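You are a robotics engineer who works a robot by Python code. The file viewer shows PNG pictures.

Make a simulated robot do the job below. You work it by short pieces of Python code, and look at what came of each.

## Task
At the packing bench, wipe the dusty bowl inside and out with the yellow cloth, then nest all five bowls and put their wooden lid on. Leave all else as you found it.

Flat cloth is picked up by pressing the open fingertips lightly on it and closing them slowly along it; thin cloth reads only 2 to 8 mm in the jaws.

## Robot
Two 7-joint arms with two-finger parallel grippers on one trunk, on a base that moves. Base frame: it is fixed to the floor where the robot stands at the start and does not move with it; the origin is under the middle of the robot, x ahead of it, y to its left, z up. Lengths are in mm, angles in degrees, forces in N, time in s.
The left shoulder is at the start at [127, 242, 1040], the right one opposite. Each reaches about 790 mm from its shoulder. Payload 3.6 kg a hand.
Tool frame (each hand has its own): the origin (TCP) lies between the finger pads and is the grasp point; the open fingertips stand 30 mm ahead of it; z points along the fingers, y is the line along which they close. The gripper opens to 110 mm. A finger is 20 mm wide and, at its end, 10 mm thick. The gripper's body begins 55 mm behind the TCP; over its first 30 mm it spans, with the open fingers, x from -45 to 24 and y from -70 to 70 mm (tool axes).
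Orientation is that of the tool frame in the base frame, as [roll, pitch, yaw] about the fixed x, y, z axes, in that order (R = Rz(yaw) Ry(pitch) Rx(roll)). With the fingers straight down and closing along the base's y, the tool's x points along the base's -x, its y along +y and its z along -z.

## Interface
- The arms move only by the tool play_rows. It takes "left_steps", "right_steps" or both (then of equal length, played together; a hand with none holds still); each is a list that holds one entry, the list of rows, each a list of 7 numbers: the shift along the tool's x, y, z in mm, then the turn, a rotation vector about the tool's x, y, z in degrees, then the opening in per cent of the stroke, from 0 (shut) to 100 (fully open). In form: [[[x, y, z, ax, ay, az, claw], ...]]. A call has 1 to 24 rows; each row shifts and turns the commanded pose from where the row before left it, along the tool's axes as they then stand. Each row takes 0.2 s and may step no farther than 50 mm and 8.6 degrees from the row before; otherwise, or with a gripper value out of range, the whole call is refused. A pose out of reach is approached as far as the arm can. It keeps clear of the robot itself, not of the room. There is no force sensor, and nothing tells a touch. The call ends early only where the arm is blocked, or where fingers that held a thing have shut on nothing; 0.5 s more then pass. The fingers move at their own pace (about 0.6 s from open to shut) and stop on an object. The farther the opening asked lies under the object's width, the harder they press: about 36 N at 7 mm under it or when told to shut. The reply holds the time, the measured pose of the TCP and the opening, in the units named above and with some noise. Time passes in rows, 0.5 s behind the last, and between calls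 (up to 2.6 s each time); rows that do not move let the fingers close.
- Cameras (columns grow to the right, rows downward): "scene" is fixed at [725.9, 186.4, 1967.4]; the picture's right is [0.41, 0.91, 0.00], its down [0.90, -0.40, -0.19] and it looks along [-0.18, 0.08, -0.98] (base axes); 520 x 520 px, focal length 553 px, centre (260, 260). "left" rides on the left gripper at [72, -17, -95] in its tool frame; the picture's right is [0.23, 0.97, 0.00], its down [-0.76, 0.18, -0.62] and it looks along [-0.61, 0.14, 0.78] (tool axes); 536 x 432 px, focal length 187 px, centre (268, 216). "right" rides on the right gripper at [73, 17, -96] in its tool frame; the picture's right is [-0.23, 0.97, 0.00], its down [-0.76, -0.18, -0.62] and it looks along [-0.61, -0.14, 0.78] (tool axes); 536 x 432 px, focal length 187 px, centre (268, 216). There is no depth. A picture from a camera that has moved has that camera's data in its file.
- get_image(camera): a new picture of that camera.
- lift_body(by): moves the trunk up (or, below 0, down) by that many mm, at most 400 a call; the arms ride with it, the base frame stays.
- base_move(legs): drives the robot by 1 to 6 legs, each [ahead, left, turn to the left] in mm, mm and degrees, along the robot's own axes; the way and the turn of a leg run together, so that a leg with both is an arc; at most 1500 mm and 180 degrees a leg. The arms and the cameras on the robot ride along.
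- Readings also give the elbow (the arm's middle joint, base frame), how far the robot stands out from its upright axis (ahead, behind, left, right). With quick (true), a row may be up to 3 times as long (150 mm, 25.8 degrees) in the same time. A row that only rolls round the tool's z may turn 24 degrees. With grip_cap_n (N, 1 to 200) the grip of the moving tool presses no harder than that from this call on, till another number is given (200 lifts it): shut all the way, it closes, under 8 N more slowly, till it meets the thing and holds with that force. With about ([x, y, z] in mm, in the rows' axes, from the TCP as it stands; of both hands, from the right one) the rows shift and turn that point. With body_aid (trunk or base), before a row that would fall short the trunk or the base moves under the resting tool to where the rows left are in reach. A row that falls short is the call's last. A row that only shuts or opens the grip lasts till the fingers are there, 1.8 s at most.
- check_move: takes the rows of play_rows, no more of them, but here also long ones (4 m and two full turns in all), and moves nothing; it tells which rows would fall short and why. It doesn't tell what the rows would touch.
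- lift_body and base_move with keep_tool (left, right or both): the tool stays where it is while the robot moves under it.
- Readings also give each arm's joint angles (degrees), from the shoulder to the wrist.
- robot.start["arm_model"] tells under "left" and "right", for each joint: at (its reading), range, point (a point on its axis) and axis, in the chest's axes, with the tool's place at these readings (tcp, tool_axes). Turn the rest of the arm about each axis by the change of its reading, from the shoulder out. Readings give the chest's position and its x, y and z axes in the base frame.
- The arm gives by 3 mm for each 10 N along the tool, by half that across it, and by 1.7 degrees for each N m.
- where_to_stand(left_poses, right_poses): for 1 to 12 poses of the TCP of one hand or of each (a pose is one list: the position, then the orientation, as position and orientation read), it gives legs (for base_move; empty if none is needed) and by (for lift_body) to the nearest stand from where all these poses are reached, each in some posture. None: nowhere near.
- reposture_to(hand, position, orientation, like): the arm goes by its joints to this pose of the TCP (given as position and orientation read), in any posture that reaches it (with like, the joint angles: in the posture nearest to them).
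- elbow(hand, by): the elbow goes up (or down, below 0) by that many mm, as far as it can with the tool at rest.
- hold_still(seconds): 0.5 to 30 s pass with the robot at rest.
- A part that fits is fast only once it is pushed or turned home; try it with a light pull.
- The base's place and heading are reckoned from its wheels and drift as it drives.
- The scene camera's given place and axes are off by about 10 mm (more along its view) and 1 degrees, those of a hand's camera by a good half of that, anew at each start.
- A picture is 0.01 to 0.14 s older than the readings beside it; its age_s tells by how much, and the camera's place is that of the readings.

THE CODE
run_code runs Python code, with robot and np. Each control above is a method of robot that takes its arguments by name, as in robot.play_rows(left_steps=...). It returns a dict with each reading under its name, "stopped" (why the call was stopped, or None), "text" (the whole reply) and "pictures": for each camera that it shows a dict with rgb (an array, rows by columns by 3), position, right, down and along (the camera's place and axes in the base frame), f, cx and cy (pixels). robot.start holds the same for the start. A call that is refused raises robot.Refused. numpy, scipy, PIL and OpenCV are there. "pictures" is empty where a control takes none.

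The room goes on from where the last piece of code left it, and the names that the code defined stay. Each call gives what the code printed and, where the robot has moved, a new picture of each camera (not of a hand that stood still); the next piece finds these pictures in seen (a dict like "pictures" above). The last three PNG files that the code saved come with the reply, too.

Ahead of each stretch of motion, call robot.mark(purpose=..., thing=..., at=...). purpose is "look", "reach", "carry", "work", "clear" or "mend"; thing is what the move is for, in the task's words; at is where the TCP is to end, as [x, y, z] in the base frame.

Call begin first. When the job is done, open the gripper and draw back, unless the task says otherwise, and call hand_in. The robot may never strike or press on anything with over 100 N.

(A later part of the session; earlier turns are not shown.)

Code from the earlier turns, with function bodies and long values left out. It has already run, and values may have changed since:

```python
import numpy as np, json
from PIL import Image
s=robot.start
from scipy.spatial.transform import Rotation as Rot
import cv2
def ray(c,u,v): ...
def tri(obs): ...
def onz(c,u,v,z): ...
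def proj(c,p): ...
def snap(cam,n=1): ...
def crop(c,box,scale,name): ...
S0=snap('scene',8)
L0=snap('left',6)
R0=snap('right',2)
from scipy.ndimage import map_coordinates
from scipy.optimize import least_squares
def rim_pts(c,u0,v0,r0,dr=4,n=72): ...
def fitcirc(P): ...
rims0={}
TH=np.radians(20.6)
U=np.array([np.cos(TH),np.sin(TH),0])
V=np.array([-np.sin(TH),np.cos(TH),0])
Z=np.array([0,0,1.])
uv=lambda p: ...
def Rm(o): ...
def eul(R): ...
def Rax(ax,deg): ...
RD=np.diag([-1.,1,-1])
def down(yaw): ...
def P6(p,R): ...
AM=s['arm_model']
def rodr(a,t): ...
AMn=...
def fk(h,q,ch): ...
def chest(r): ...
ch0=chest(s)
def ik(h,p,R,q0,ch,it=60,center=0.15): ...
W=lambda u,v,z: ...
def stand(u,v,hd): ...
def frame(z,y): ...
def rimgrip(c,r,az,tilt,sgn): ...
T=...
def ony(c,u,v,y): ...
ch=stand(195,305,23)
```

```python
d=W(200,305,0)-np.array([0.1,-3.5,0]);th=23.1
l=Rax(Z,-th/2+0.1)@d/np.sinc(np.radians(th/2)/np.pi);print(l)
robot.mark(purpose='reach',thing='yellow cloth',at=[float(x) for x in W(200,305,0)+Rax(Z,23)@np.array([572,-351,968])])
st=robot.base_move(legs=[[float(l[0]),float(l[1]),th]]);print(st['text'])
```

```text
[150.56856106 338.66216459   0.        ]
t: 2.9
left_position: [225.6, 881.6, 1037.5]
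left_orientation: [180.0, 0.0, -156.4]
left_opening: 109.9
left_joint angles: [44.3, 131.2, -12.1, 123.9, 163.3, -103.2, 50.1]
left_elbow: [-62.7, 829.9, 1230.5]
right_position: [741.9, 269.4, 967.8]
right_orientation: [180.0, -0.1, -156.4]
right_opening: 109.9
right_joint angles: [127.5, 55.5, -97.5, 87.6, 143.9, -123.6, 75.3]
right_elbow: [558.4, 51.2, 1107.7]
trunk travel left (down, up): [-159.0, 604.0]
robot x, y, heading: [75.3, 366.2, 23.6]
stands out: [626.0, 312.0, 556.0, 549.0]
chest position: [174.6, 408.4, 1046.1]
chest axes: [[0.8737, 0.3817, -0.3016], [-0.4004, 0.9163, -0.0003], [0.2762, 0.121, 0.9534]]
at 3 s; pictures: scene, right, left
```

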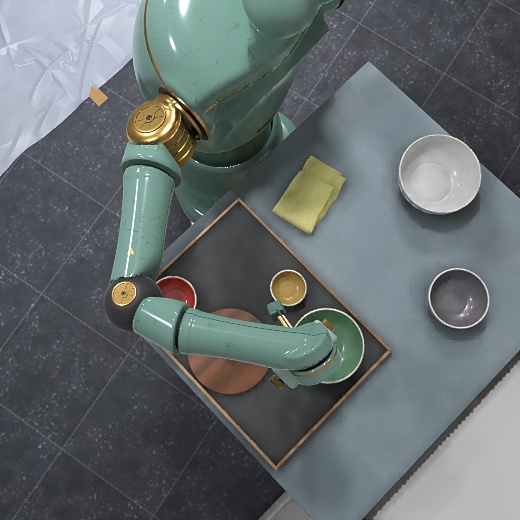

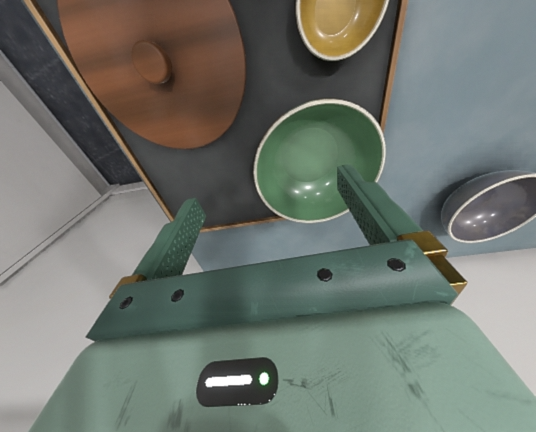

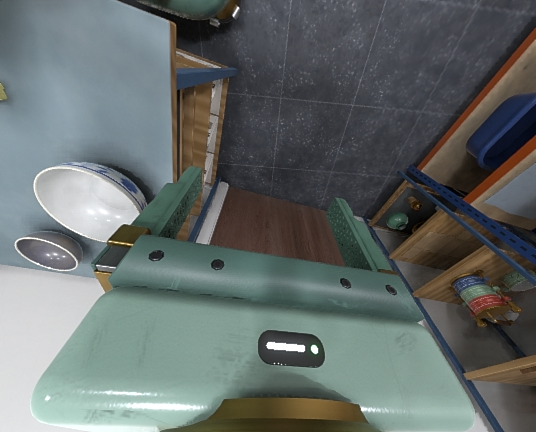

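```python
S1=snap('scene',4);L1=snap('left',6);R1=snap('right',6);st1=st
crop(R1,(0,0,536,300),3.5,'a.png');crop(L1,(0,0,268,300),5,'b.png');crop(R1,(426,155,536,255),12,'c.png')
print({k:v for k,v in R1.items() if k not in('rgb','f32')})
```

```text
{'position': array([ 667.8,  255. , 1063. ]), 'right': array([-1.804e-01,  9.836e-01,  4.000e-04]), 'down': array([0.7703, 0.141 , 0.6219]), 'along': array([ 0.6116,  0.1124, -0.7831]), 'f': 186.7, 'cx': 268.0, 'cy': 216.0, 'age_s': 0.042}
at 3 s; pictures: a.png, b.png, c.png
```

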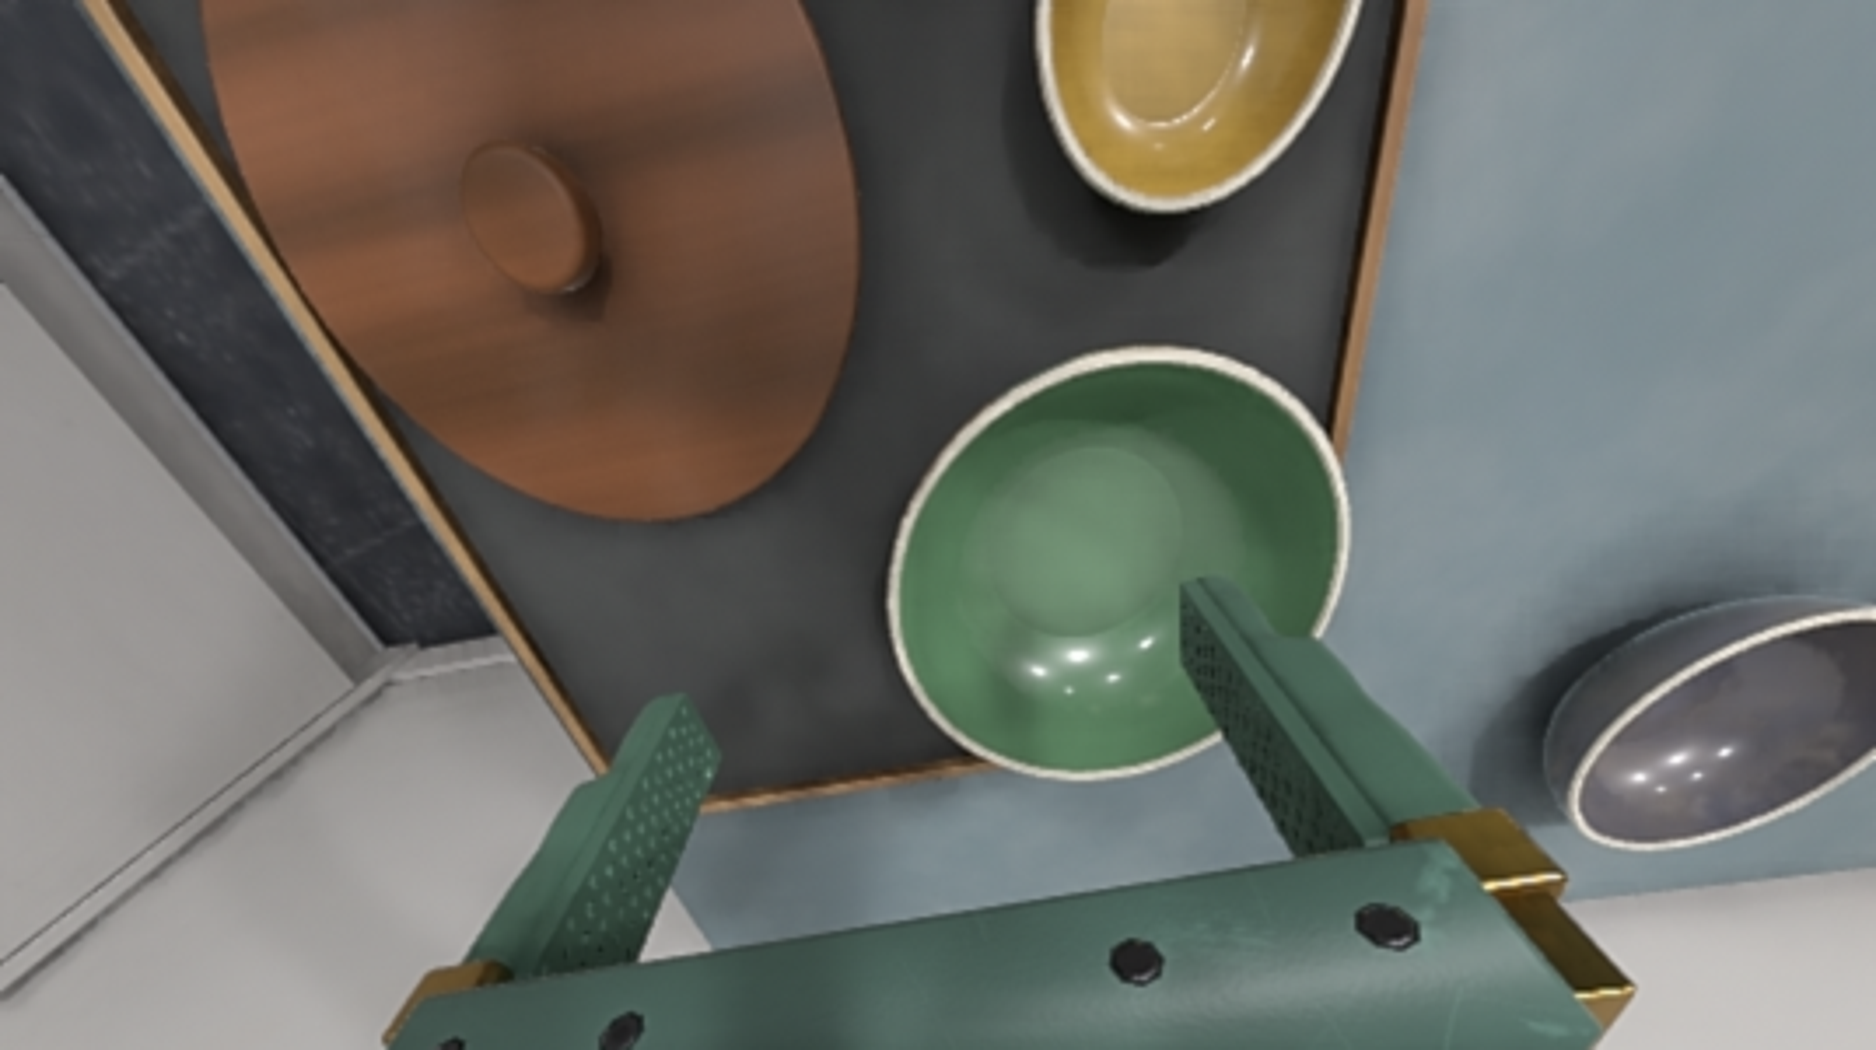

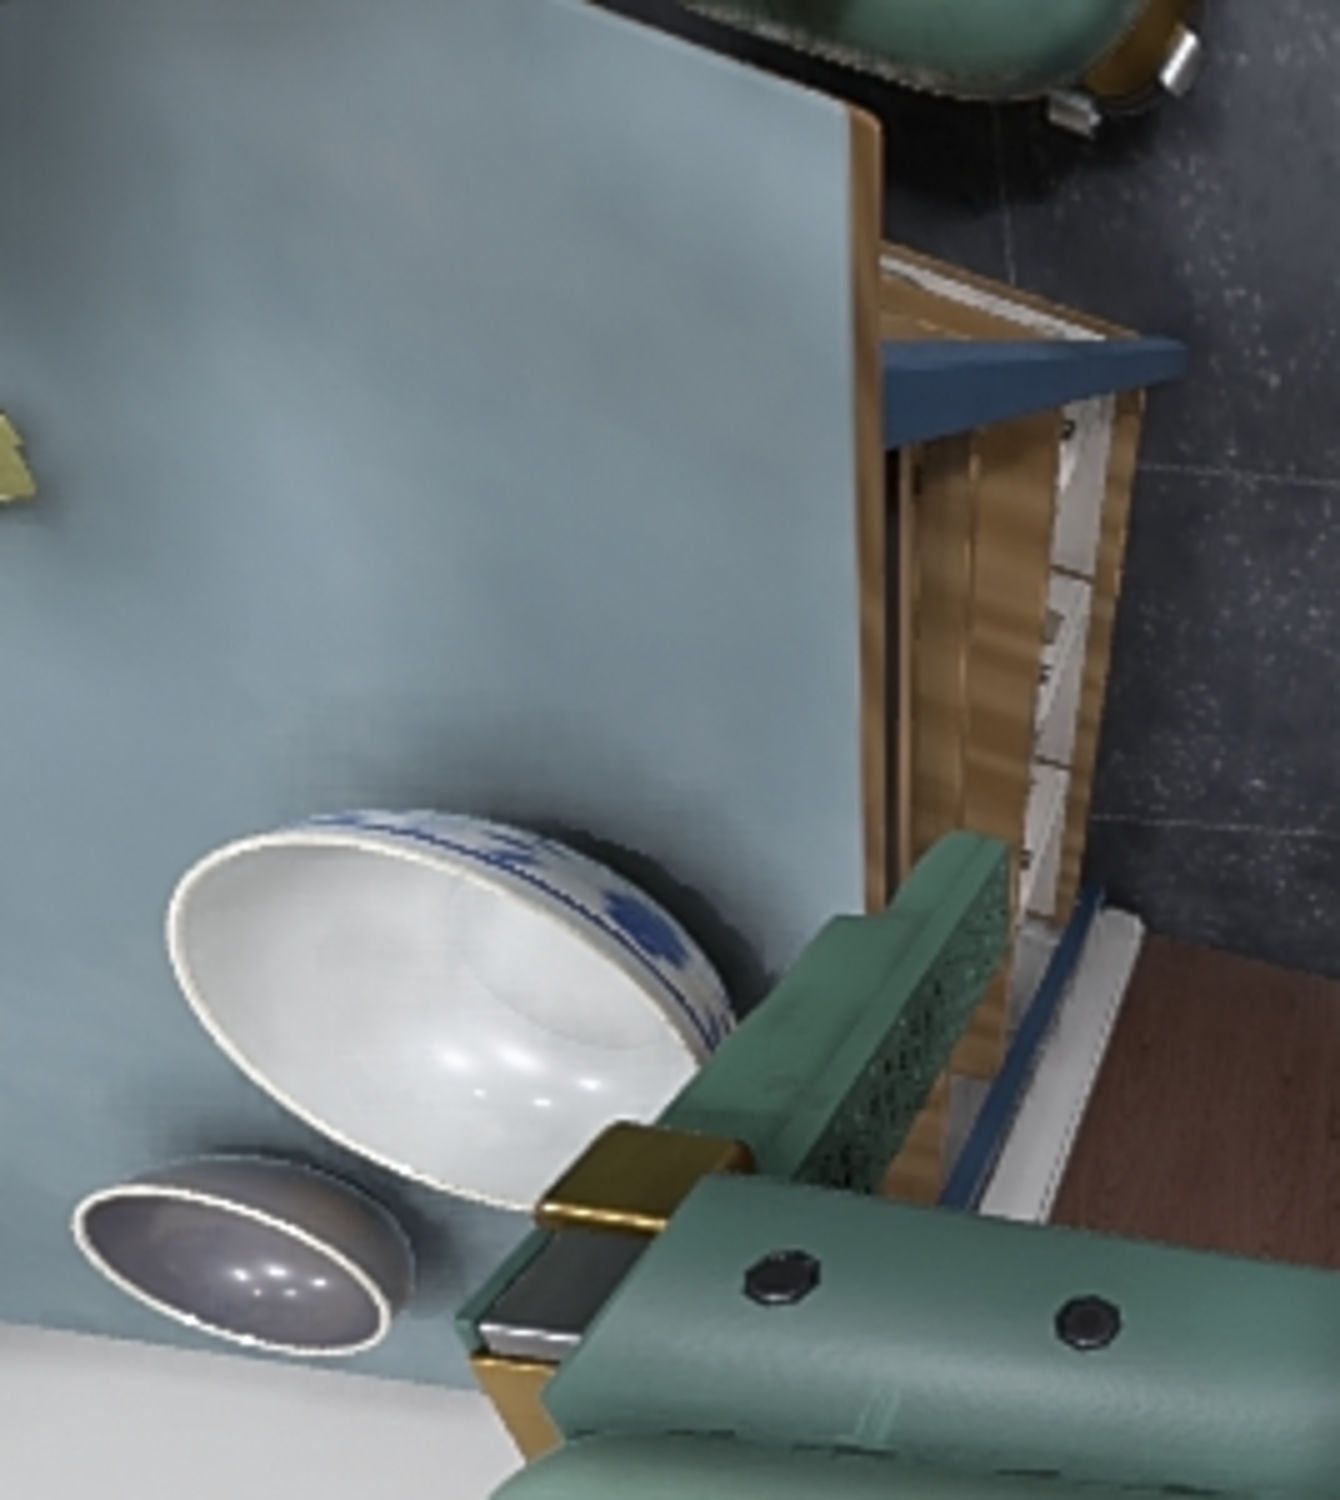

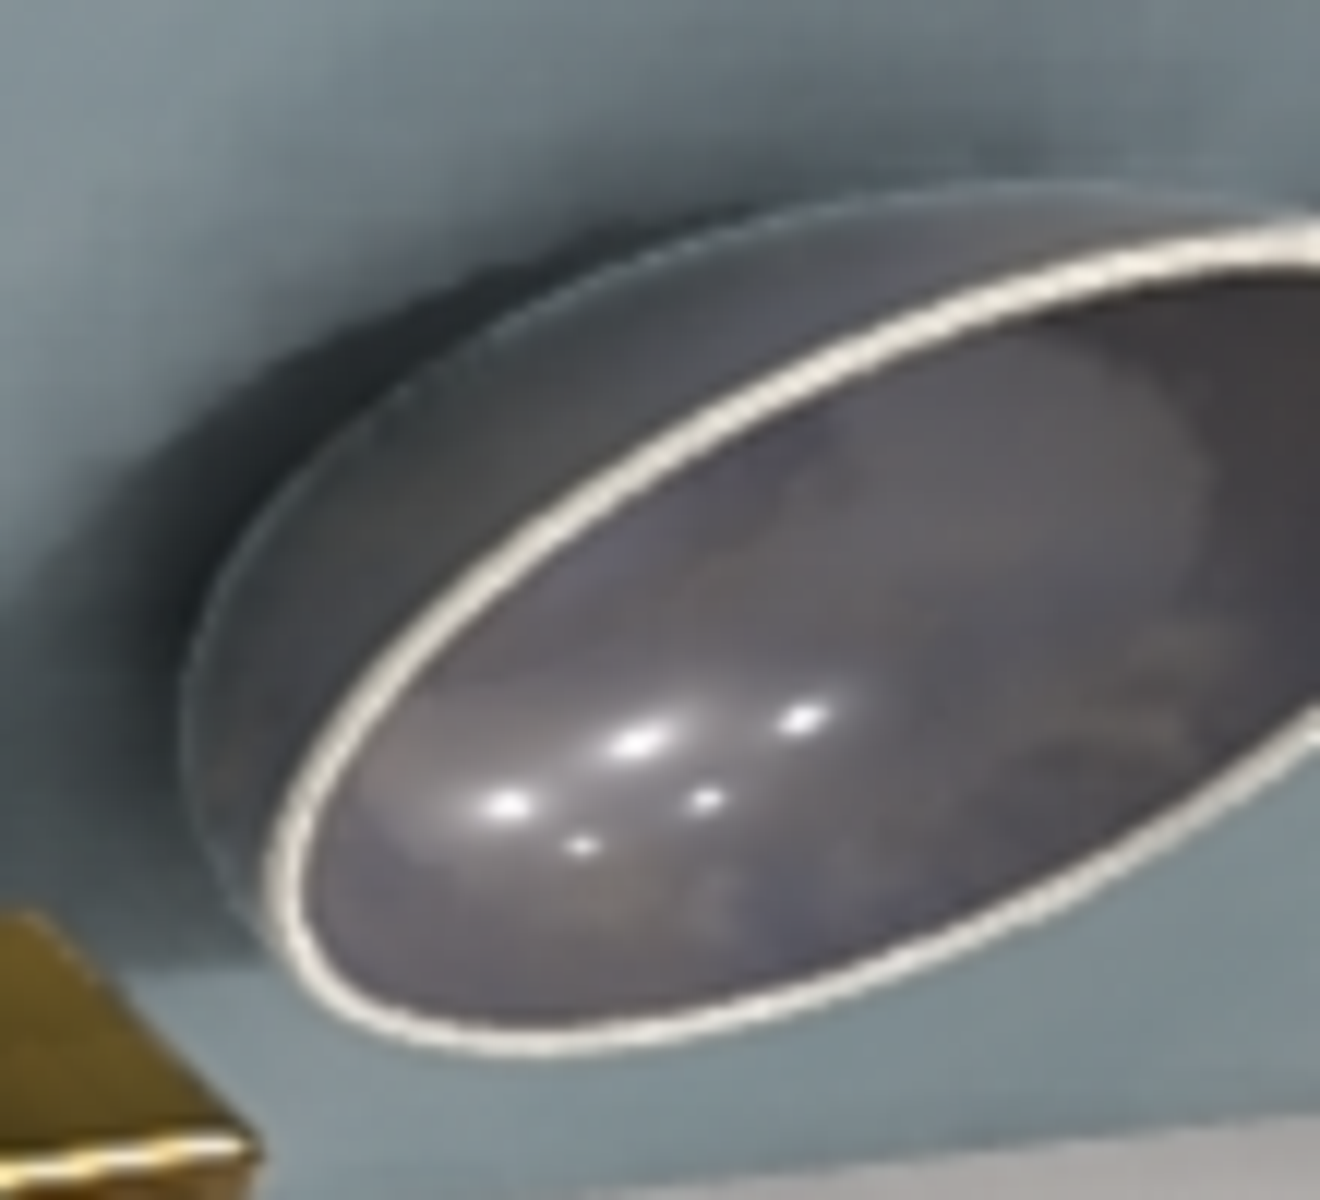

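```python
def ridge(c,pts,nrm,half=3.0,minv=165):
    f=c['f32'];g=f[...,0]-0.6*np.abs(f[...,0]-f[...,2]-8)-0.6*np.abs(f[...,0]-f[...,1]-4);out=[]
    for p,n in zip(pts,nrm):
        t=np.arange(-half,half+1e-6,0.1);q=p[None]+t[:,None]*n[None]
        if q.min()<1 or q[:,0].max()>f.shape[1]-1 or q[:,1].max()>f.shape[0]-1:continue
        val=map_coordinates(g,[q[:,1]-0.5,q[:,0]-0.5],order=1);k=np.argmax(val)
        if val[k]<minv or k<3 or k>len(t)-4:continue
        l0=val[:k].min();r0=val[k:].min()
        if val[k]-max(l0,r0)<12:continue
        a=k
        while a>0 and val[a]>(val[k]+l0)/2:a-=1
        b=k
        while b<len(t)-1 and val[b]>(val[k]+r0)/2:b+=1
        out.append(p+n*(t[a]+t[b])/2)
    return np.array(out)
def ell_rim(c,man,half=4,n=90,minv=165):
    pts=np.array(man,np.float32)
    for it in range(2):
        (cx,cy),(a,b),an=cv2.fitEllipse(pts.astype(np.float32));t=np.linspace(0,2*np.pi,n,endpoint=False);R2=Rax(Z,an)[:2,:2]
        P=(R2@np.array([a/2*np.cos(t),b/2*np.sin(t)])).T+[cx,cy];N=(R2@np.array([b*np.cos(t),a*np.sin(t)])).T;N/=np.linalg.norm(N,axis=1)[:,None]
        pts=ridge(c,P,N,half,minv)
    return pts
views={'S0':(S0,'scene',0),'L0':(L0,'left',0),'R0':(R0,'right',0),'L1':(L1,'left',1),'R1':(R1,'right',1)}
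rimobs=[]
for n in rims0:rimobs.append(('S0',n,ell_rim(S0,rims0[n],2.5)))
A=np.array
rimobs.append(('R1','green',ell_rim(R1,A([(893,600),(950,455),(1150,354),(1300,420),(1344,530),(1080,776),(940,720),(1200,747)])/3.5,5)))
rimobs.append(('R1','yellow',ell_rim(R1,A([(1043,10),(1060,110),(1110,185),(1170,204),(1260,155),(1320,75),(1352,8)])/3.5,5)))
rimobs.append(('R1','blue',ell_rim(R1,A([(1575,810),(1610,735),(1720,655),(1860,613),(1650,846),(1770,820),(1870,757)])/3.5,4)))
rimobs.append(('L1','blue',ell_rim(L1,A([(78,1222),(150,1189),(280,1220),(386,1315),(330,1353),(180,1315)])/5,3)))
rimobs.append(('L1','white',ell_rim(L1,A([(173,930),(300,838),(480,880),(640,1000),(700,1065),(500,1205),(350,1150),(220,1030)])/5,3)))
rimobs.append(('L0','red',ell_rim(L0,A([(143,560),(190,527),(270,565),(323,625),(280,655),(190,625)])/3,3)))
rimobs.append(('L0','yellow',ell_rim(L0,A([(559,715),(575,694),(603,688),(635,698),(654,722),(650,735)])/3,2.5)))
rimobs.append(('L0','white',ell_rim(L0,A([(1105,679),(1170,672),(1235,690),(1255,725),(1225,775),(1185,803),(1010,770)])/3,2.5)))
print([(a,b,len(c)) for a,b,c in rimobs])
def show(c,name,pts=[],box=None,sc=3,cols=['red','cyan','yellow','magenta']):
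    from PIL import ImageDraw
    box=box or (0,0,c['rgb'].shape[1],c['rgb'].shape[0]);im=crop(c,box,sc,name);d=ImageDraw.Draw(im)
    for i,P in enumerate(pts):
        for u,v in P:
            x=(u-box[0])*sc;y=(v-box[1])*sc
            if abs(x)<1e4 and abs(y)<1e4:d.ellipse([x-1.5,y-1.5,x+1.5,y+1.5],fill=cols[i%len(cols)])
    im.save(name);return im
def side(ims,name):
    o=Image.new('RGB',(sum(i.width for i in ims),max(i.height for i in ims)));x=0
    for i in ims:o.paste(i,(x,0));x+=i.width
    o.save(name)
side([crop(L1,(170,155,220,205),15,'t.png'),crop(L0,(315,188,365,238),15,'t.png')],'a.png')
side([crop(R0,(168,190,218,240),15,'t.png'),crop(R1,(325,155,375,205),15,'t.png')],'b.png')
import os;os.remove('t.png')
show(L0,'c.png',[p for a,b,p in rimobs if a=='L0'],(0,60,536,300),3.6)
```

```text
[('S0', 'white', 83), ('S0', 'blue', 90), ('S0', 'green', 89), ('S0', 'red', 90), ('S0', 'yellow', 88), ('R1', 'green', 82), ('R1', 'yellow', 41), ('R1', 'blue', 64), ('L1', 'blue', 90), ('L1', 'white', 62), ('L0', 'red', 90), ('L0', 'yellow', 51), ('L0', 'white', 45)]
at 3 s; pictures: a.png, b.png, c.png
```

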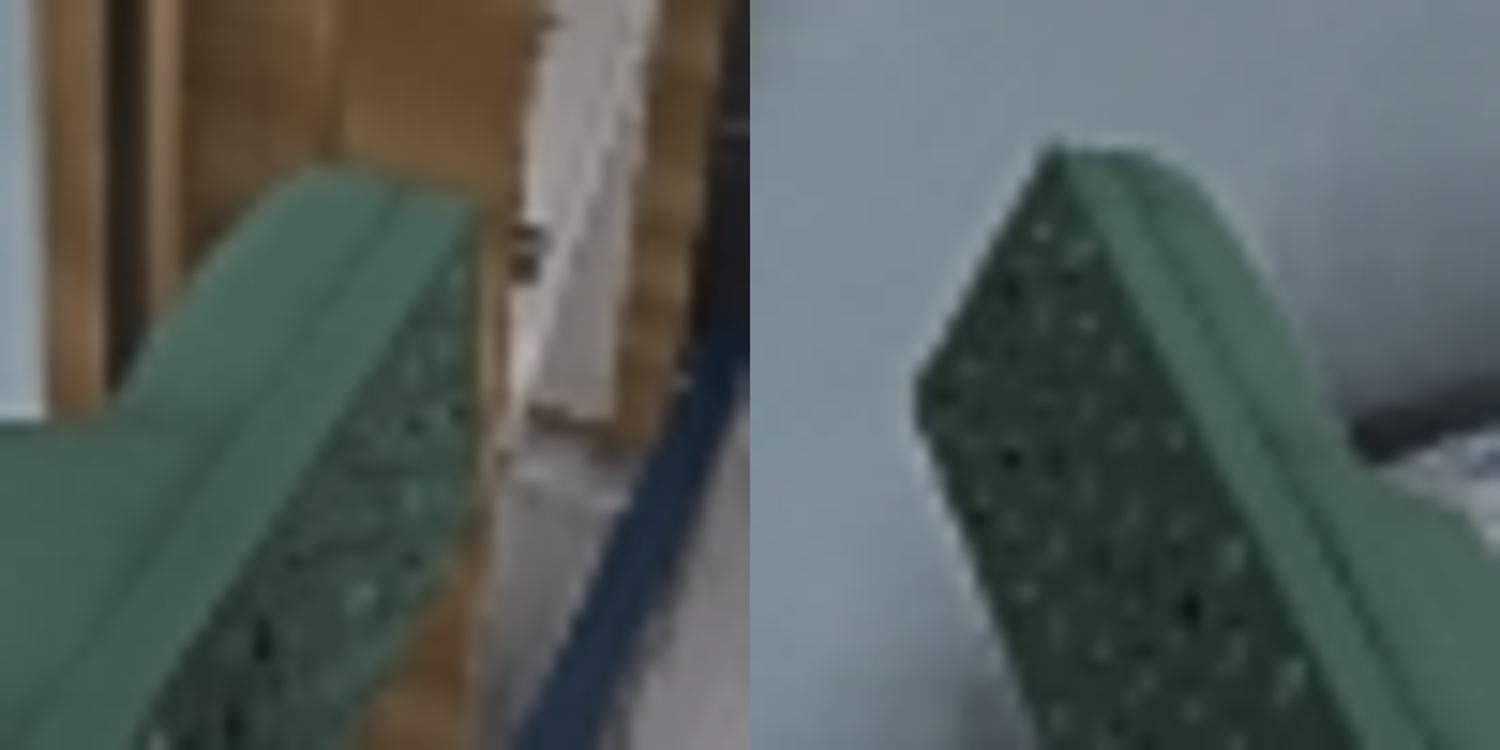

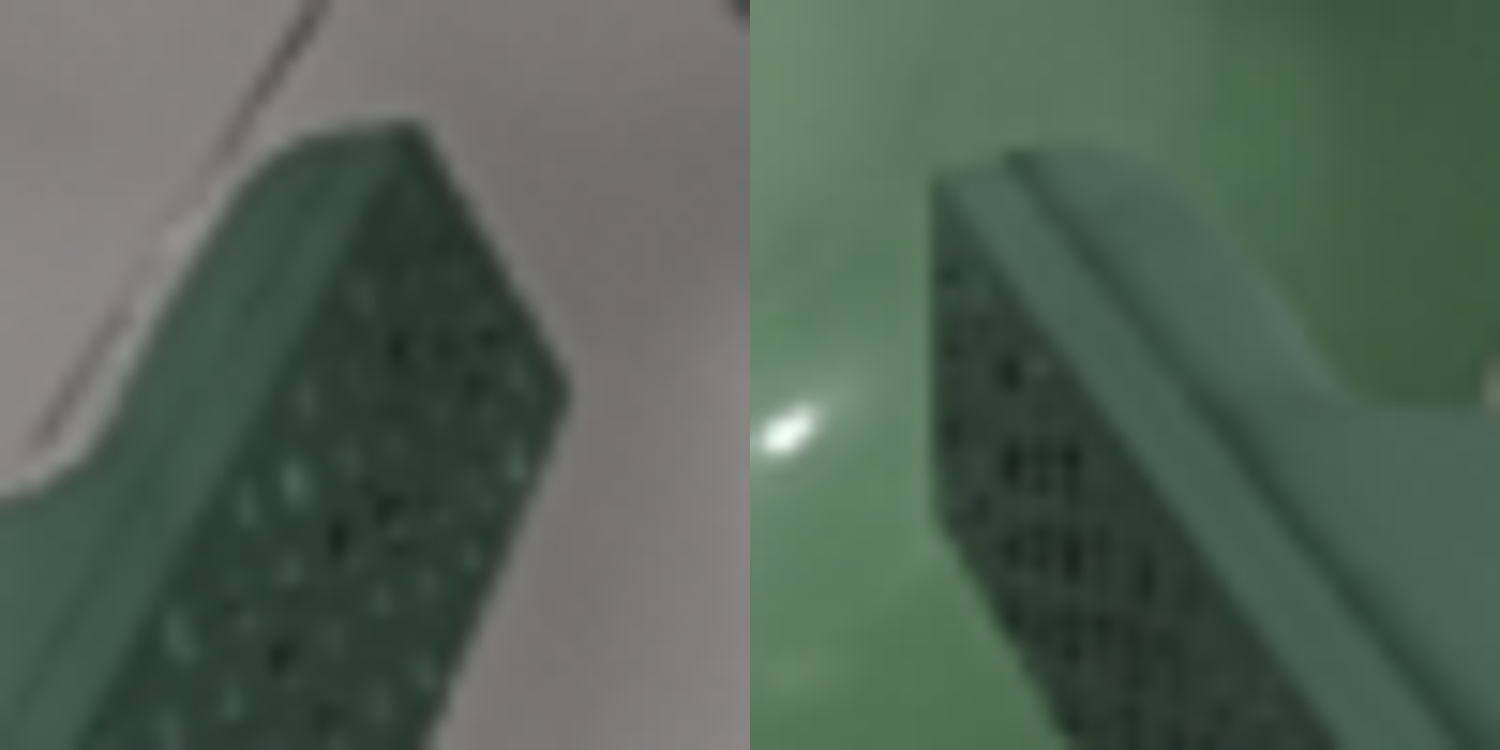

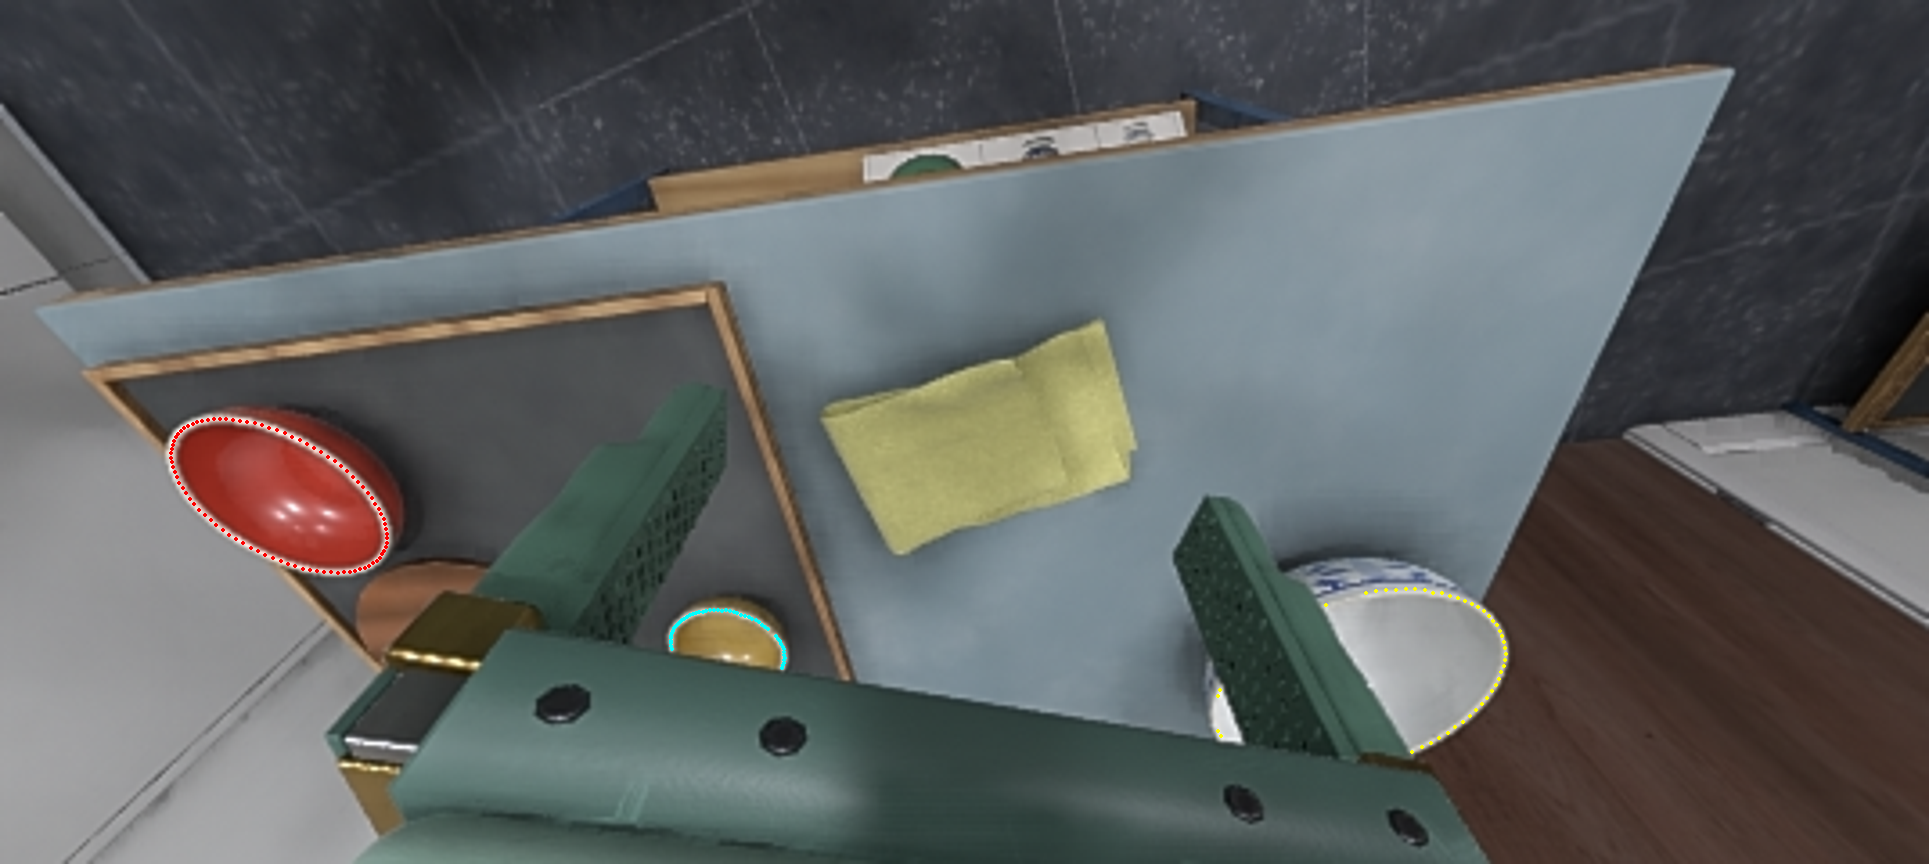

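```python
def snap(cam,n=1):
    cs=[robot.get_image(camera=cam)['pictures'][cam] for i in range(n)]
    c=dict(cs[-1]);c['f32']=np.mean([x['rgb'].astype(float) for x in cs],0);c['rgb']=np.clip(c['f32']+.5,0,255).astype(np.uint8)
    for k in('position','right','down','along'):c[k]=np.mean([x[k] for x in cs],0)
    c['sd']=np.std([x['position'] for x in cs],0)
    return c
L1=snap('left',6);R1=snap('right',6);print(L1['sd'],R1['sd'],R1['position'])
views['L1']=(L1,'left',1);views['R1']=(R1,'right',1)
def camR(c):return Rot.from_matrix(np.c_[c['right'],c['down'],c['along']]).as_matrix()
MT={}
for h,c0,c1 in(('left',L0,L1),('right',R0,R1)):
    o=[];r=[]
    for c,ss in((c0,s),(c1,st1)):
        R=Rm(ss[h+'_orientation']);o.append(R.T@(c['position']-ss[h+'_position']));r.append(R.T@camR(c))
    print(h,o,r[0].T.round(3));MT[h]=(np.mean(o,0),Rot.from_matrix(r).mean().as_matrix())
def blob(c,u,v,r=10):
    f=c['f32'];u0,v0=int(u)-r,int(v)-r;p=f[v0:v0+2*r+1,u0:u0+2*r+1];m=(p[...,1]-p[...,0])<0.5*np.median((p[...,1]-p[...,0])[[0,-1]])
    yy,xx=np.nonzero(m);return (u0+xx.mean()+.5,v0+yy.mean()+.5)
scr={'left':[blob(L0,*q) for q in[(156,255.5),(217.4,264.6),(345.6,283.2),(391,289.8)]],'right':[blob(R0,*q) for q in[(126,302.5),(177.4,295.4),(325,274.6),(396.4,264.8)]]}
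print(scr)
```

```text
[2.84217094e-14 0.00000000e+00 2.27373675e-13] [1.13686838e-13 0.00000000e+00 0.00000000e+00] [ 667.8  255.  1063. ]
left [array([ 72.56761578, -18.8       , -95.97349186]), array([ 73.0037012 , -16.23051481, -95.1       ])] [[ 0.229  0.974  0.001]
 [-0.76   0.179 -0.625]
 [-0.608  0.142  0.781]]
right [array([ 73.0285122 ,  16.27256605, -94.3       ]), array([ 73.83354739,  16.47024001, -95.07128102])] [[-0.228  0.974  0.001]
 [-0.761 -0.178 -0.624]
 [-0.607 -0.142  0.782]]
{'left': [(np.float64(156.33620689655172), np.float64(255.85344827586206)), (np.float64(217.63829787234042), np.float64(264.6914893617021)), (np.float64(345.82), np.float64(283.68666666666667)), (np.float64(391.3181818181818), np.float64(289.6969696969697))], 'right': [(np.float64(126.06818181818181), np.float64(302.78409090909093)), (np.float64(177.5909090909091), np.float64(295.6818181818182)), (np.float64(324.7097902097902), np.float64(275.1363636363636)), (np.float64(396.29640718562877), np.float64(265.04491017964074))]}
at 3 s; pictures: none, as the robot has not moved
```

```python
tipobs={'left':[((10,-55),(201.9,168.7)),((-10,-55),(201.7,189.3)),((10,55),(335.5,197.5)),((-10,55),(325.8,214.3))],
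 'right':[((10,-55),(195.7,197.9)),((-10,-55),(206.2,215.9)),((10,55),(337.1,166.9)),((-10,55),(337.3,189.5))]}
ptobs=[('S0','tabL',(1106/3,183/3)),('L0','tabL',(1735/3.6,60+69/3.6)),('L1','tabL',(848/5,103/5)),
 ('S0','tabR',(331/3,905/3)),('L0','tabR',(35/3.6,60+310/3.6)),
 ('S0','tray1',(716/3,595/3)),('L0','tray1',(722/3.6,60+285/3.6)),('S0','tray2',(371/3,918/3)),('L0','tray2',(81/3.6,60+372/3.6)),
 ('S0','knob',(130+595/6,250+601/6)),('R1','knob',(527/3.5,221/3.5))]
P0=dict(scene=np.zeros(6),left=np.zeros(6),right=np.zeros(6),st0=np.zeros(3),tip=A([1.,30.]),scr=A([22.,25,46,-64]),
 white=A([517,678,900,81.5]),blue=A([758,602,880,58.5]),green=A([736,323,895,70.]),red=A([530,82,870,47.2]),yellow=A([601,305,860,35.6]),
 tabL=A([200,690.]),tabR=A([475,-40.]),zt=A([820.]),tray1=A([378,295.]),tray2=A([495,-17.]),ztr=A([830.]),knob=A([668,146,860.]))
def getpt(P,n):
    if n.startswith('tab'):return np.r_[P[n],P['zt']]
    if n.startswith('tray'):return np.r_[P[n],P['ztr']]
    return P[n]
def corr(c,kind,P,stn=1,vn=None):
    R=c.get('R');
    if R is None:R=c['R']=camR(c)
    d=P[kind];p=c['position']+R@d[:3];R=R@Rot.from_rotvec(np.radians(d[3:])).as_matrix()
    if stn==0 and kind!='scene':
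        Rz=Rax(Z,P['st0'][2]);p=Rz@p+np.r_[P['st0'][:2],0];R=Rz@R
    if vn and 'n_'+vn in P:p=p+P['n_'+vn]
    o=dict(c);o.update(position=p,right=R[:,0],down=R[:,1],along=R[:,2],R=R);return o
def rays(c,px):
    d=np.c_[(px[:,0]-c['cx'])/c['f'],(px[:,1]-c['cy'])/c['f'],np.ones(len(px))]@np.array([c['right'],c['down'],c['along']]);return d
def circres(c,px,cen,r,n=Z):
    def g(px):
        d=rays(c,px);t=((cen-c['position'])@n)/(d@n);return np.linalg.norm(c['position']+d*t[:,None]-cen,axis=1)-r
    g0=g(px);return g0/np.hypot(g(px+[.1,0])-g0,g(px+[0,.1])-g0)*.1
scenetips=[];extra=[]
def BA(P0):
    P0=dict(P0)
    for vn,(c,k,sn) in views.items():
        if k!='scene':P0.setdefault('n_'+vn,np.zeros(3))
    ks=list(P0);sz=np.cumsum([0]+[len(P0[k]) for k in ks])
    un=lambda x:{k:x[sz[i]:sz[i+1]] for i,k in enumerate(ks)}
    def f(x,rep=False):
        P=un(x);C={vn:corr(c,k,P,sn,vn) for vn,(c,k,sn) in views.items()};r={}
        r['prior']=np.r_[P['scene']/[8,8,15,.8,.8,.8],P['left']/[4,4,7,.5,.5,.5],P['right']/[4,4,7,.5,.5,.5],P['st0']/[6,6,.6],(P['tip']-[1,30])/[.05,.5]]
        r['n']=np.concatenate([P[k]/0.6 for k in ks if k.startswith('n_')])
        for vn,b,px in rimobs:r[vn+b]=circres(C[vn],px,P[b][:3],P[b][3])/0.3*np.sqrt(10/len(px))
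        for vn,n,px in ptobs:r[vn+n]=(proj(C[vn],getpt(P,n))-px)/0.6
        for h in('left','right'):
            c=corr(dict(position=MT[h][0],R=MT[h][1],f=186.7,cx=268.,cy=216.),h,P)
            r['tip'+h]=np.concatenate([(proj(c,[q[0]*P['tip'][0],q[1],P['tip'][1]])-px)/0.5 for q,px in tipobs[h]])
            x0,y1,y2,z0=P['scr'];r['scr'+h]=((proj(c,[[x0,y,z0] for y in(-y2,-y1,y1,y2)])-scr[h])/0.4).ravel()
        for i,(p,px,sn) in enumerate(scenetips):
            if sn==0:p=Rax(Z,P['st0'][2])@p+np.r_[P['st0'][:2],0]
            r['stip%d'%i]=(proj(C['S0'],p)-px)/1.0
        for i,e in enumerate(extra):r['e%d'%i]=np.atleast_1d(e(P))
        if rep:return r
        return np.concatenate(list(r.values()))
    o=least_squares(f,np.concatenate([P0[k] for k in ks]),loss='soft_l1',f_scale=1.5,x_scale='jac')
    sd=un(np.sqrt(np.diag(np.linalg.pinv(o.jac.T@o.jac))));P=un(o.x)
    for k in ks:
        if not k.startswith('n_'):print(k,P[k].round(2),'+-',sd[k].round(1))
    print({k:round(float(np.linalg.norm(v)),1) for k,v in f(o.x,True).items()})
    return P
np.set_printoptions(suppress=True,linewidth=160)
pl=A(s['left_position']);Rl=Rm(s['left_orientation'])
scenetips=[(pl+Rl@[-10,-55,30],(225+30.9,20+119.9),0),(pl+Rl@[-10,55,30],(225+85.8,20+97.0),0)]
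P=BA(P0)
```

```text
scene [ 14.47 -11.24  -6.98  -1.06  -0.32  -0.19] +- [4.7 4.7 2.4 0.2 0.2 0.1]
left [ -1.25  -1.09 -10.89  -0.09   0.19  -0.49] +- [0.3 0.5 0.6 0.1 0.1 0.1]
right [ 3.12 -0.69 -2.25  0.29 -0.22  0.47] +- [0.3 0.5 0.6 0.2 0.1 0.1]
st0 [-5.32 -3.06 -0.23] +- [1.7 1.7 0.1]
tip [ 0.95 29.96] +- [0.  0.5]
scr [ 22.26  25.01  45.54 -62.38] +- [0.6 0.3 0.4 0.7]
white [520.88 698.61 865.74  84.25] +- [0.7 0.9 0.9 0.2]
blue [771.82 621.04 845.11  60.42] +- [0.9 0.9 1.2 0.2]
green [749.68 331.57 862.54  72.53] +- [0.8 0.7 1.2 0.3]
red [538.96  81.32 843.8   48.52] +- [0.9 0.9 1.2 0.2]
yellow [610.78 311.22 833.81  36.57] +- [0.7 0.6 1.1 0.1]
tabL [200.25 701.48] +- [0.9 1. ]
tabR [481.62 -46.83] +- [1.5 1.6]
zt [795.19] +- [1.3]
tray1 [383.19 296.57] +- [1.5 1.4]
tray2 [503.38 -22.54] +- [1.4 1.8]
ztr [810.91] +- [2.1]
knob [679.63 148.26 835.55] +- [0.9 1.6 3.5]
{'prior': 4.0, 'n': 1.6, 'S0white': 1.4, 'S0blue': 0.8, 'S0green': 0.6, 'S0red': 0.8, 'S0yellow': 0.8, 'R1green': 0.9, 'R1yellow': 0.9, 'R1blue': 1.2, 'L1blue': 1.0, 'L1white': 3.5, 'L0red': 0.8, 'L0yellow': 0.8, 'L0white': 3.2, 'S0tabL': 0.5, 'L0tabL': 1.1, 'L1tabL': 1.1, 'S0tabR': 0.7, 'L0tabR': 0.8, 'S0tray1': 2.2, 'L0tray1': 1.4, 'S0tray2': 1.4, 'L0tray2': 1.1, 'S0knob': 0.5, 'R1knob': 0.2, 'tipleft': 1.3, 'scrleft': 1.3, 'tipright': 0.7, 'scrright': 0.8, 'stip0': 1.3, 'stip1': 0.6}
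at 3 s; pictures: none, as the robot has not moved
```

```python
C={vn:corr(c,k,P,sn,vn) for vn,(c,k,sn) in views.items()}
def prof(c,px,cen,zs):
    from scipy.interpolate import splprep,splev
    tck,_=splprep(px.T,s=0.3);px=A(splev(np.linspace(0,1,100),tck)).T
    d=rays(c,px);out=[]
    for z in zs:
        q=c['position']+d*((cen[2]+z-c['position'][2])/d[:,2])[:,None];r=np.hypot(*(q[:,:2]-cen[:2]).T);out.append((r[:50].min().round(1),r[50:].min().round(1)))
    return A(out).T
zs=np.arange(0,-52,-5);print(zs)
print(prof(C['R1'],A([(1230,200),(1050,180),(900,195),(700,245),(500,330),(350,440),(240,560),(190,660),(182,740),(200,850),(245,925)])/12+[426,155],P['blue'][:3],zs))
print(prof(C['L1'],A([(160,1165),(230,1155),(300,1167),(370,1200),(405,1240),(414,1275),(403,1308)])/5,P['blue'][:3],zs))
# green inner floor
px=A([(1100,447),(1160,470),(1183,525),(1080,637),(1010,605),(993,555),(1030,480)])/3.5
o=least_squares(lambda x:circres(C['R1'],px,np.r_[P['green'][:2],x[0]],x[1]),[810,35]);print('green floor',o.x,o.fun.round(1))
px=A([(218,430),(355,300),(500,435),(360,575),(258,338),(458,535)])/7+[380,120]
o=least_squares(lambda x:circres(C['S0'],px,np.r_[P['white'][:2],x[0]],x[1]),[810,35]);print('white floor',o.x,o.fun.round(1))
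cl={}
for n,a,b in [('foldN',(122,655),(180,460)),('foldF',(505,888),(400,843)),('endN',(510,103),(960,187)),('endF1',(822,288),(1058,547)),('endF2',(858,335),(1038,628)),('topN',(403,258),(715,300)),('topF',(748,430),(868,640))]:
    p,e=tri([(C['S0'],260+a[0]/10,145+a[1]/10),(C['L0'],210+b[0]/10,130+b[1]/10)]);cl[n]=p;print(n,p.round(1),uv(p),round(e[0],1))
print('shelf',uv(onz(C['L1'],403,172,0)))
```

```text
[  0  -5 -10 -15 -20 -25 -30 -35 -40 -45 -50]
[[66.9 63.8 61.5 60.1 59.  56.5 52.5 47.6 41.8 35.9 30.2]
 [65.2 63.1 62.  61.  59.2 56.6 53.  48.  41.8 35.3 28.8]]
[[79.4 72.7 66.9 62.2 58.7 56.3 53.1 48.9 43.  34.3 25.8]
 [69.7 64.9 61.6 59.8 58.2 55.8 52.3 47.5 41.1 33.1 24.4]]
green floor [811.94010524  37.27384179] [ 0.9  1.1  0.5  0.  -1.1 -1.  -0.9]
white floor [802.94527156  44.49035815] [-0.2  0.2  0.   0.4 -0.2 -0.3]
foldN [440.1 350.5 811.2] [535.3 173.2 811.2] 0.0
foldF [521.3 406.5 813. ] [631.  197.1 813. ] 1.8
endN [357.3 481.3 804. ] [503.8 324.8 804. ] 0.7
endF1 [423.3 527.9 800.1] [582.  345.2 800.1] 0.3
endF2 [438.3 528.2 808. ] [596.1 340.2 808. ] 0.4
topN [383.7 442.3 815. ] [514.8 279.1 815. ] 0.6
topF [448.7 495.4 809.4] [594.3 305.9 809.4] 1.4
shelf [ 704.7 1725.3    0. ]
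at 3 s; pictures: none, as the robot has not moved
```

```python
from scipy.spatial.transform import Slerp
from scipy.ndimage import gaussian_filter1d
TC={h:corr(dict(position=MT[h][0],R=MT[h][1],f=186.7,cx=268.,cy=216.),h,P) for h in MT}
def onx(c,u,v,x):
    o,d=ray(c,u,v);return o+d*(x-o[0])/d[0]
for q in [(1235,585),(1280,637),(1318,640),(1370,700),(1480,810)]:print('finger',onx(TC['right'],q[0]/3.5,q[1]/3.5,10).round(1))
for q in [(1505,810),(1565,880)]:print('slider',onx(TC['right'],q[0]/3.5,q[1]/3.5,12).round(1))
for q in [(1032,602),(1145,738),(300,712),(215,843)]:print('body',onx(TC['right'],q[0]/2.5,q[1]/2.5,22).round(1))
def meas(r,h):return A(r[h+'_position'],float),Rm(r[h+'_orientation'])
CMD={h:[*meas(st,h),110.] for h in('left','right')}
def rv(R):return np.degrees(Rot.from_matrix(R).as_rotvec())
def dense(start,wps,n=40,smooth=6):
    pts=[start]+list(wps);t=np.linspace(0,len(wps),n*len(wps)+1);k=np.arange(len(pts))
    p=np.c_[[np.interp(t,k,[w[0][i] for w in pts]) for i in range(3)]].T
    q=Slerp(k,Rot.from_matrix([w[1] for w in pts]))(t).as_quat()
    for i in range(1,len(q)):
        if q[i]@q[i-1]<0:q[i]*=-1
    X=np.c_[p,q,np.interp(t,k,[w[2] for w in pts])]
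    if smooth and len(wps)>1:
        m=min(4*smooth,len(X)-1);Xp=np.r_[2*X[0]-X[m:0:-1],X,2*X[-1]-X[-2:-m-2:-1]];X=gaussian_filter1d(Xp,smooth,axis=0)[m:-m]
    return X
def plan(paths,v=40,w=8,n=40,smooth=6,ease=(1.5,2.0),start=None):
    D={h:dense((start or CMD)[h],wp,n,smooth) for h,wp in paths.items()};c=0
    for X in D.values():
        R=Rot.from_quat(X[:,3:7]);c=np.maximum(c,np.maximum(np.linalg.norm(np.diff(X[:,:3],axis=0),axis=1)/v,np.degrees((R[:-1].inv()*R[1:]).magnitude())/w))
    c=c+1e-6;sm=np.cumsum(c)-c/2;L=c.sum()
    sp=np.minimum(1,np.minimum(np.sqrt(sm/(ease[0]/2+1e-9)),np.sqrt((L-sm)/(ease[1]/2+1e-9))));T=np.r_[0,np.cumsum(c/sp)];N=int(np.ceil(T[-1]));ts=np.arange(1,N+1)*T[-1]/N
    out={}
    for h,X in D.items():
        Y=np.c_[[np.interp(ts,T,X[:,i]) for i in range(8)]].T;out[h]=[(y[:3],Rot.from_quat(y[3:7]).as_matrix(),y[7]) for y in Y]
    return out
def torows(start,poses):
    p0,R0_=start[0],start[1];rows=[]
    for p,R,o in poses:
        rows.append([float(x) for x in np.r_[R0_.T@(p-p0),rv(R0_.T@R),np.clip(o/1.1,0,100)]]);p0,R0_=p,R
    return rows
def check(pl):
    N=len(next(iter(pl.values())));idx=np.unique(np.linspace(0,N-1,min(N,24)).round().astype(int))
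    print(N,'rows;',robot.check_move(**{h+'_steps':[torows(CMD[h],[ps[i] for i in idx])] for h,ps in pl.items()})['text'])
def report(hs=('left','right')):
    for h in hs:
        p,R=meas(st,h);print(h,'uv',uv(p),'err',(p-CMD[h][0]).round(1),'rot',rv(CMD[h][1].T@R).round(1),'open',st[h+'_opening'],'q',np.round(st[h+'_joint angles']))
def play(pl,**kw):
    global st
    N=len(next(iter(pl.values())));k=int(np.ceil(N/24));b=np.linspace(0,N,k+1).round().astype(int)
    for i,j in zip(b[:-1],b[1:]):
        st=robot.play_rows(**{h+'_steps':[torows(CMD[h],ps[i:j])] for h,ps in pl.items()},**kw)
        for h,ps in pl.items():CMD[h]=list(ps[j-1])
        print('t',st['t'],'rows',j,'of',N);report(list(pl))
        if st['stopped'] or any(np.linalg.norm(meas(st,h)[0]-CMD[h][0])>7 for h in pl):
            print('STOPPED',st['stopped'],st['text']);return False
    return True
def mark(purpose,thing,at):robot.mark(purpose=purpose,thing=thing,at=[float(x) for x in at])
ca=(cl['foldN']+cl['foldF'])/2;cb=(cl['endN']+cl['endF2'])/2;cd=(cb-ca)*[1,1,0];cd/=np.linalg.norm(cd);cyaw=np.degrees(np.arctan2(-cd[0],cd[1]));cc=(ca+cb)/2-8*cd;print(cyaw,cc)
pl=plan({'right':[(np.r_[cc[:2],890],down(cyaw),82)]},v=45);check(pl)
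```

```text
finger [10.  63.6 23.8]
finger [10.  63.6  2.6]
finger [10.  68.3 -0.5]
finger [ 10.   67.7 -18.1]
finger [ 10.   68.2 -41.1]
slider [ 12.   68.9 -43.4]
slider [ 12.   68.2 -53.2]
body [ 22.   54.5 -54.4]
body [ 22.   54.3 -72.6]
body [ 22.  -54.6 -53.8]
body [ 22.  -53.8 -72.6]
33.302961139346394 [443.65386362 434.93159217 809.02181914]
10 rows; every row is in reach
at 3 s; pictures: scene
```

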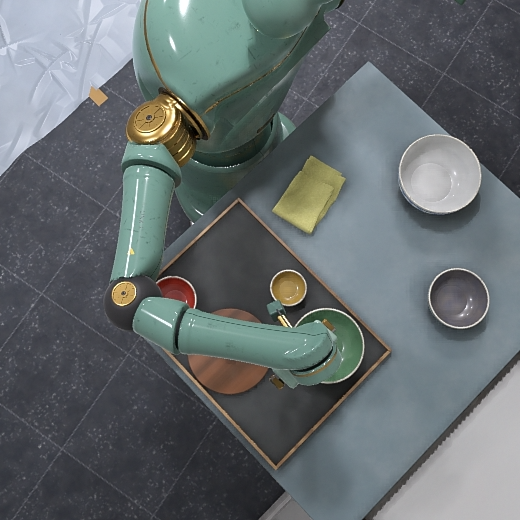

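```python
mark('reach','yellow cloth',np.r_[cc[:2],832])
play(pl)
R2=snap('right',3);crop(R2,(100,30,436,280),5,'a.png');print(st['chest position'])
```

```text
t 5.3 rows 10 of 10
right uv [566.9 249.4 888.7] err [-0.8 -2.  -1.3] rot [ 0.4 -0.2 -0.1] open 83.1 q [126.  29. -99. 134. 130. -95. 122.]
[175.0, 408.4, 1046.5]
at 5 s; pictures: scene, right, a.png
```

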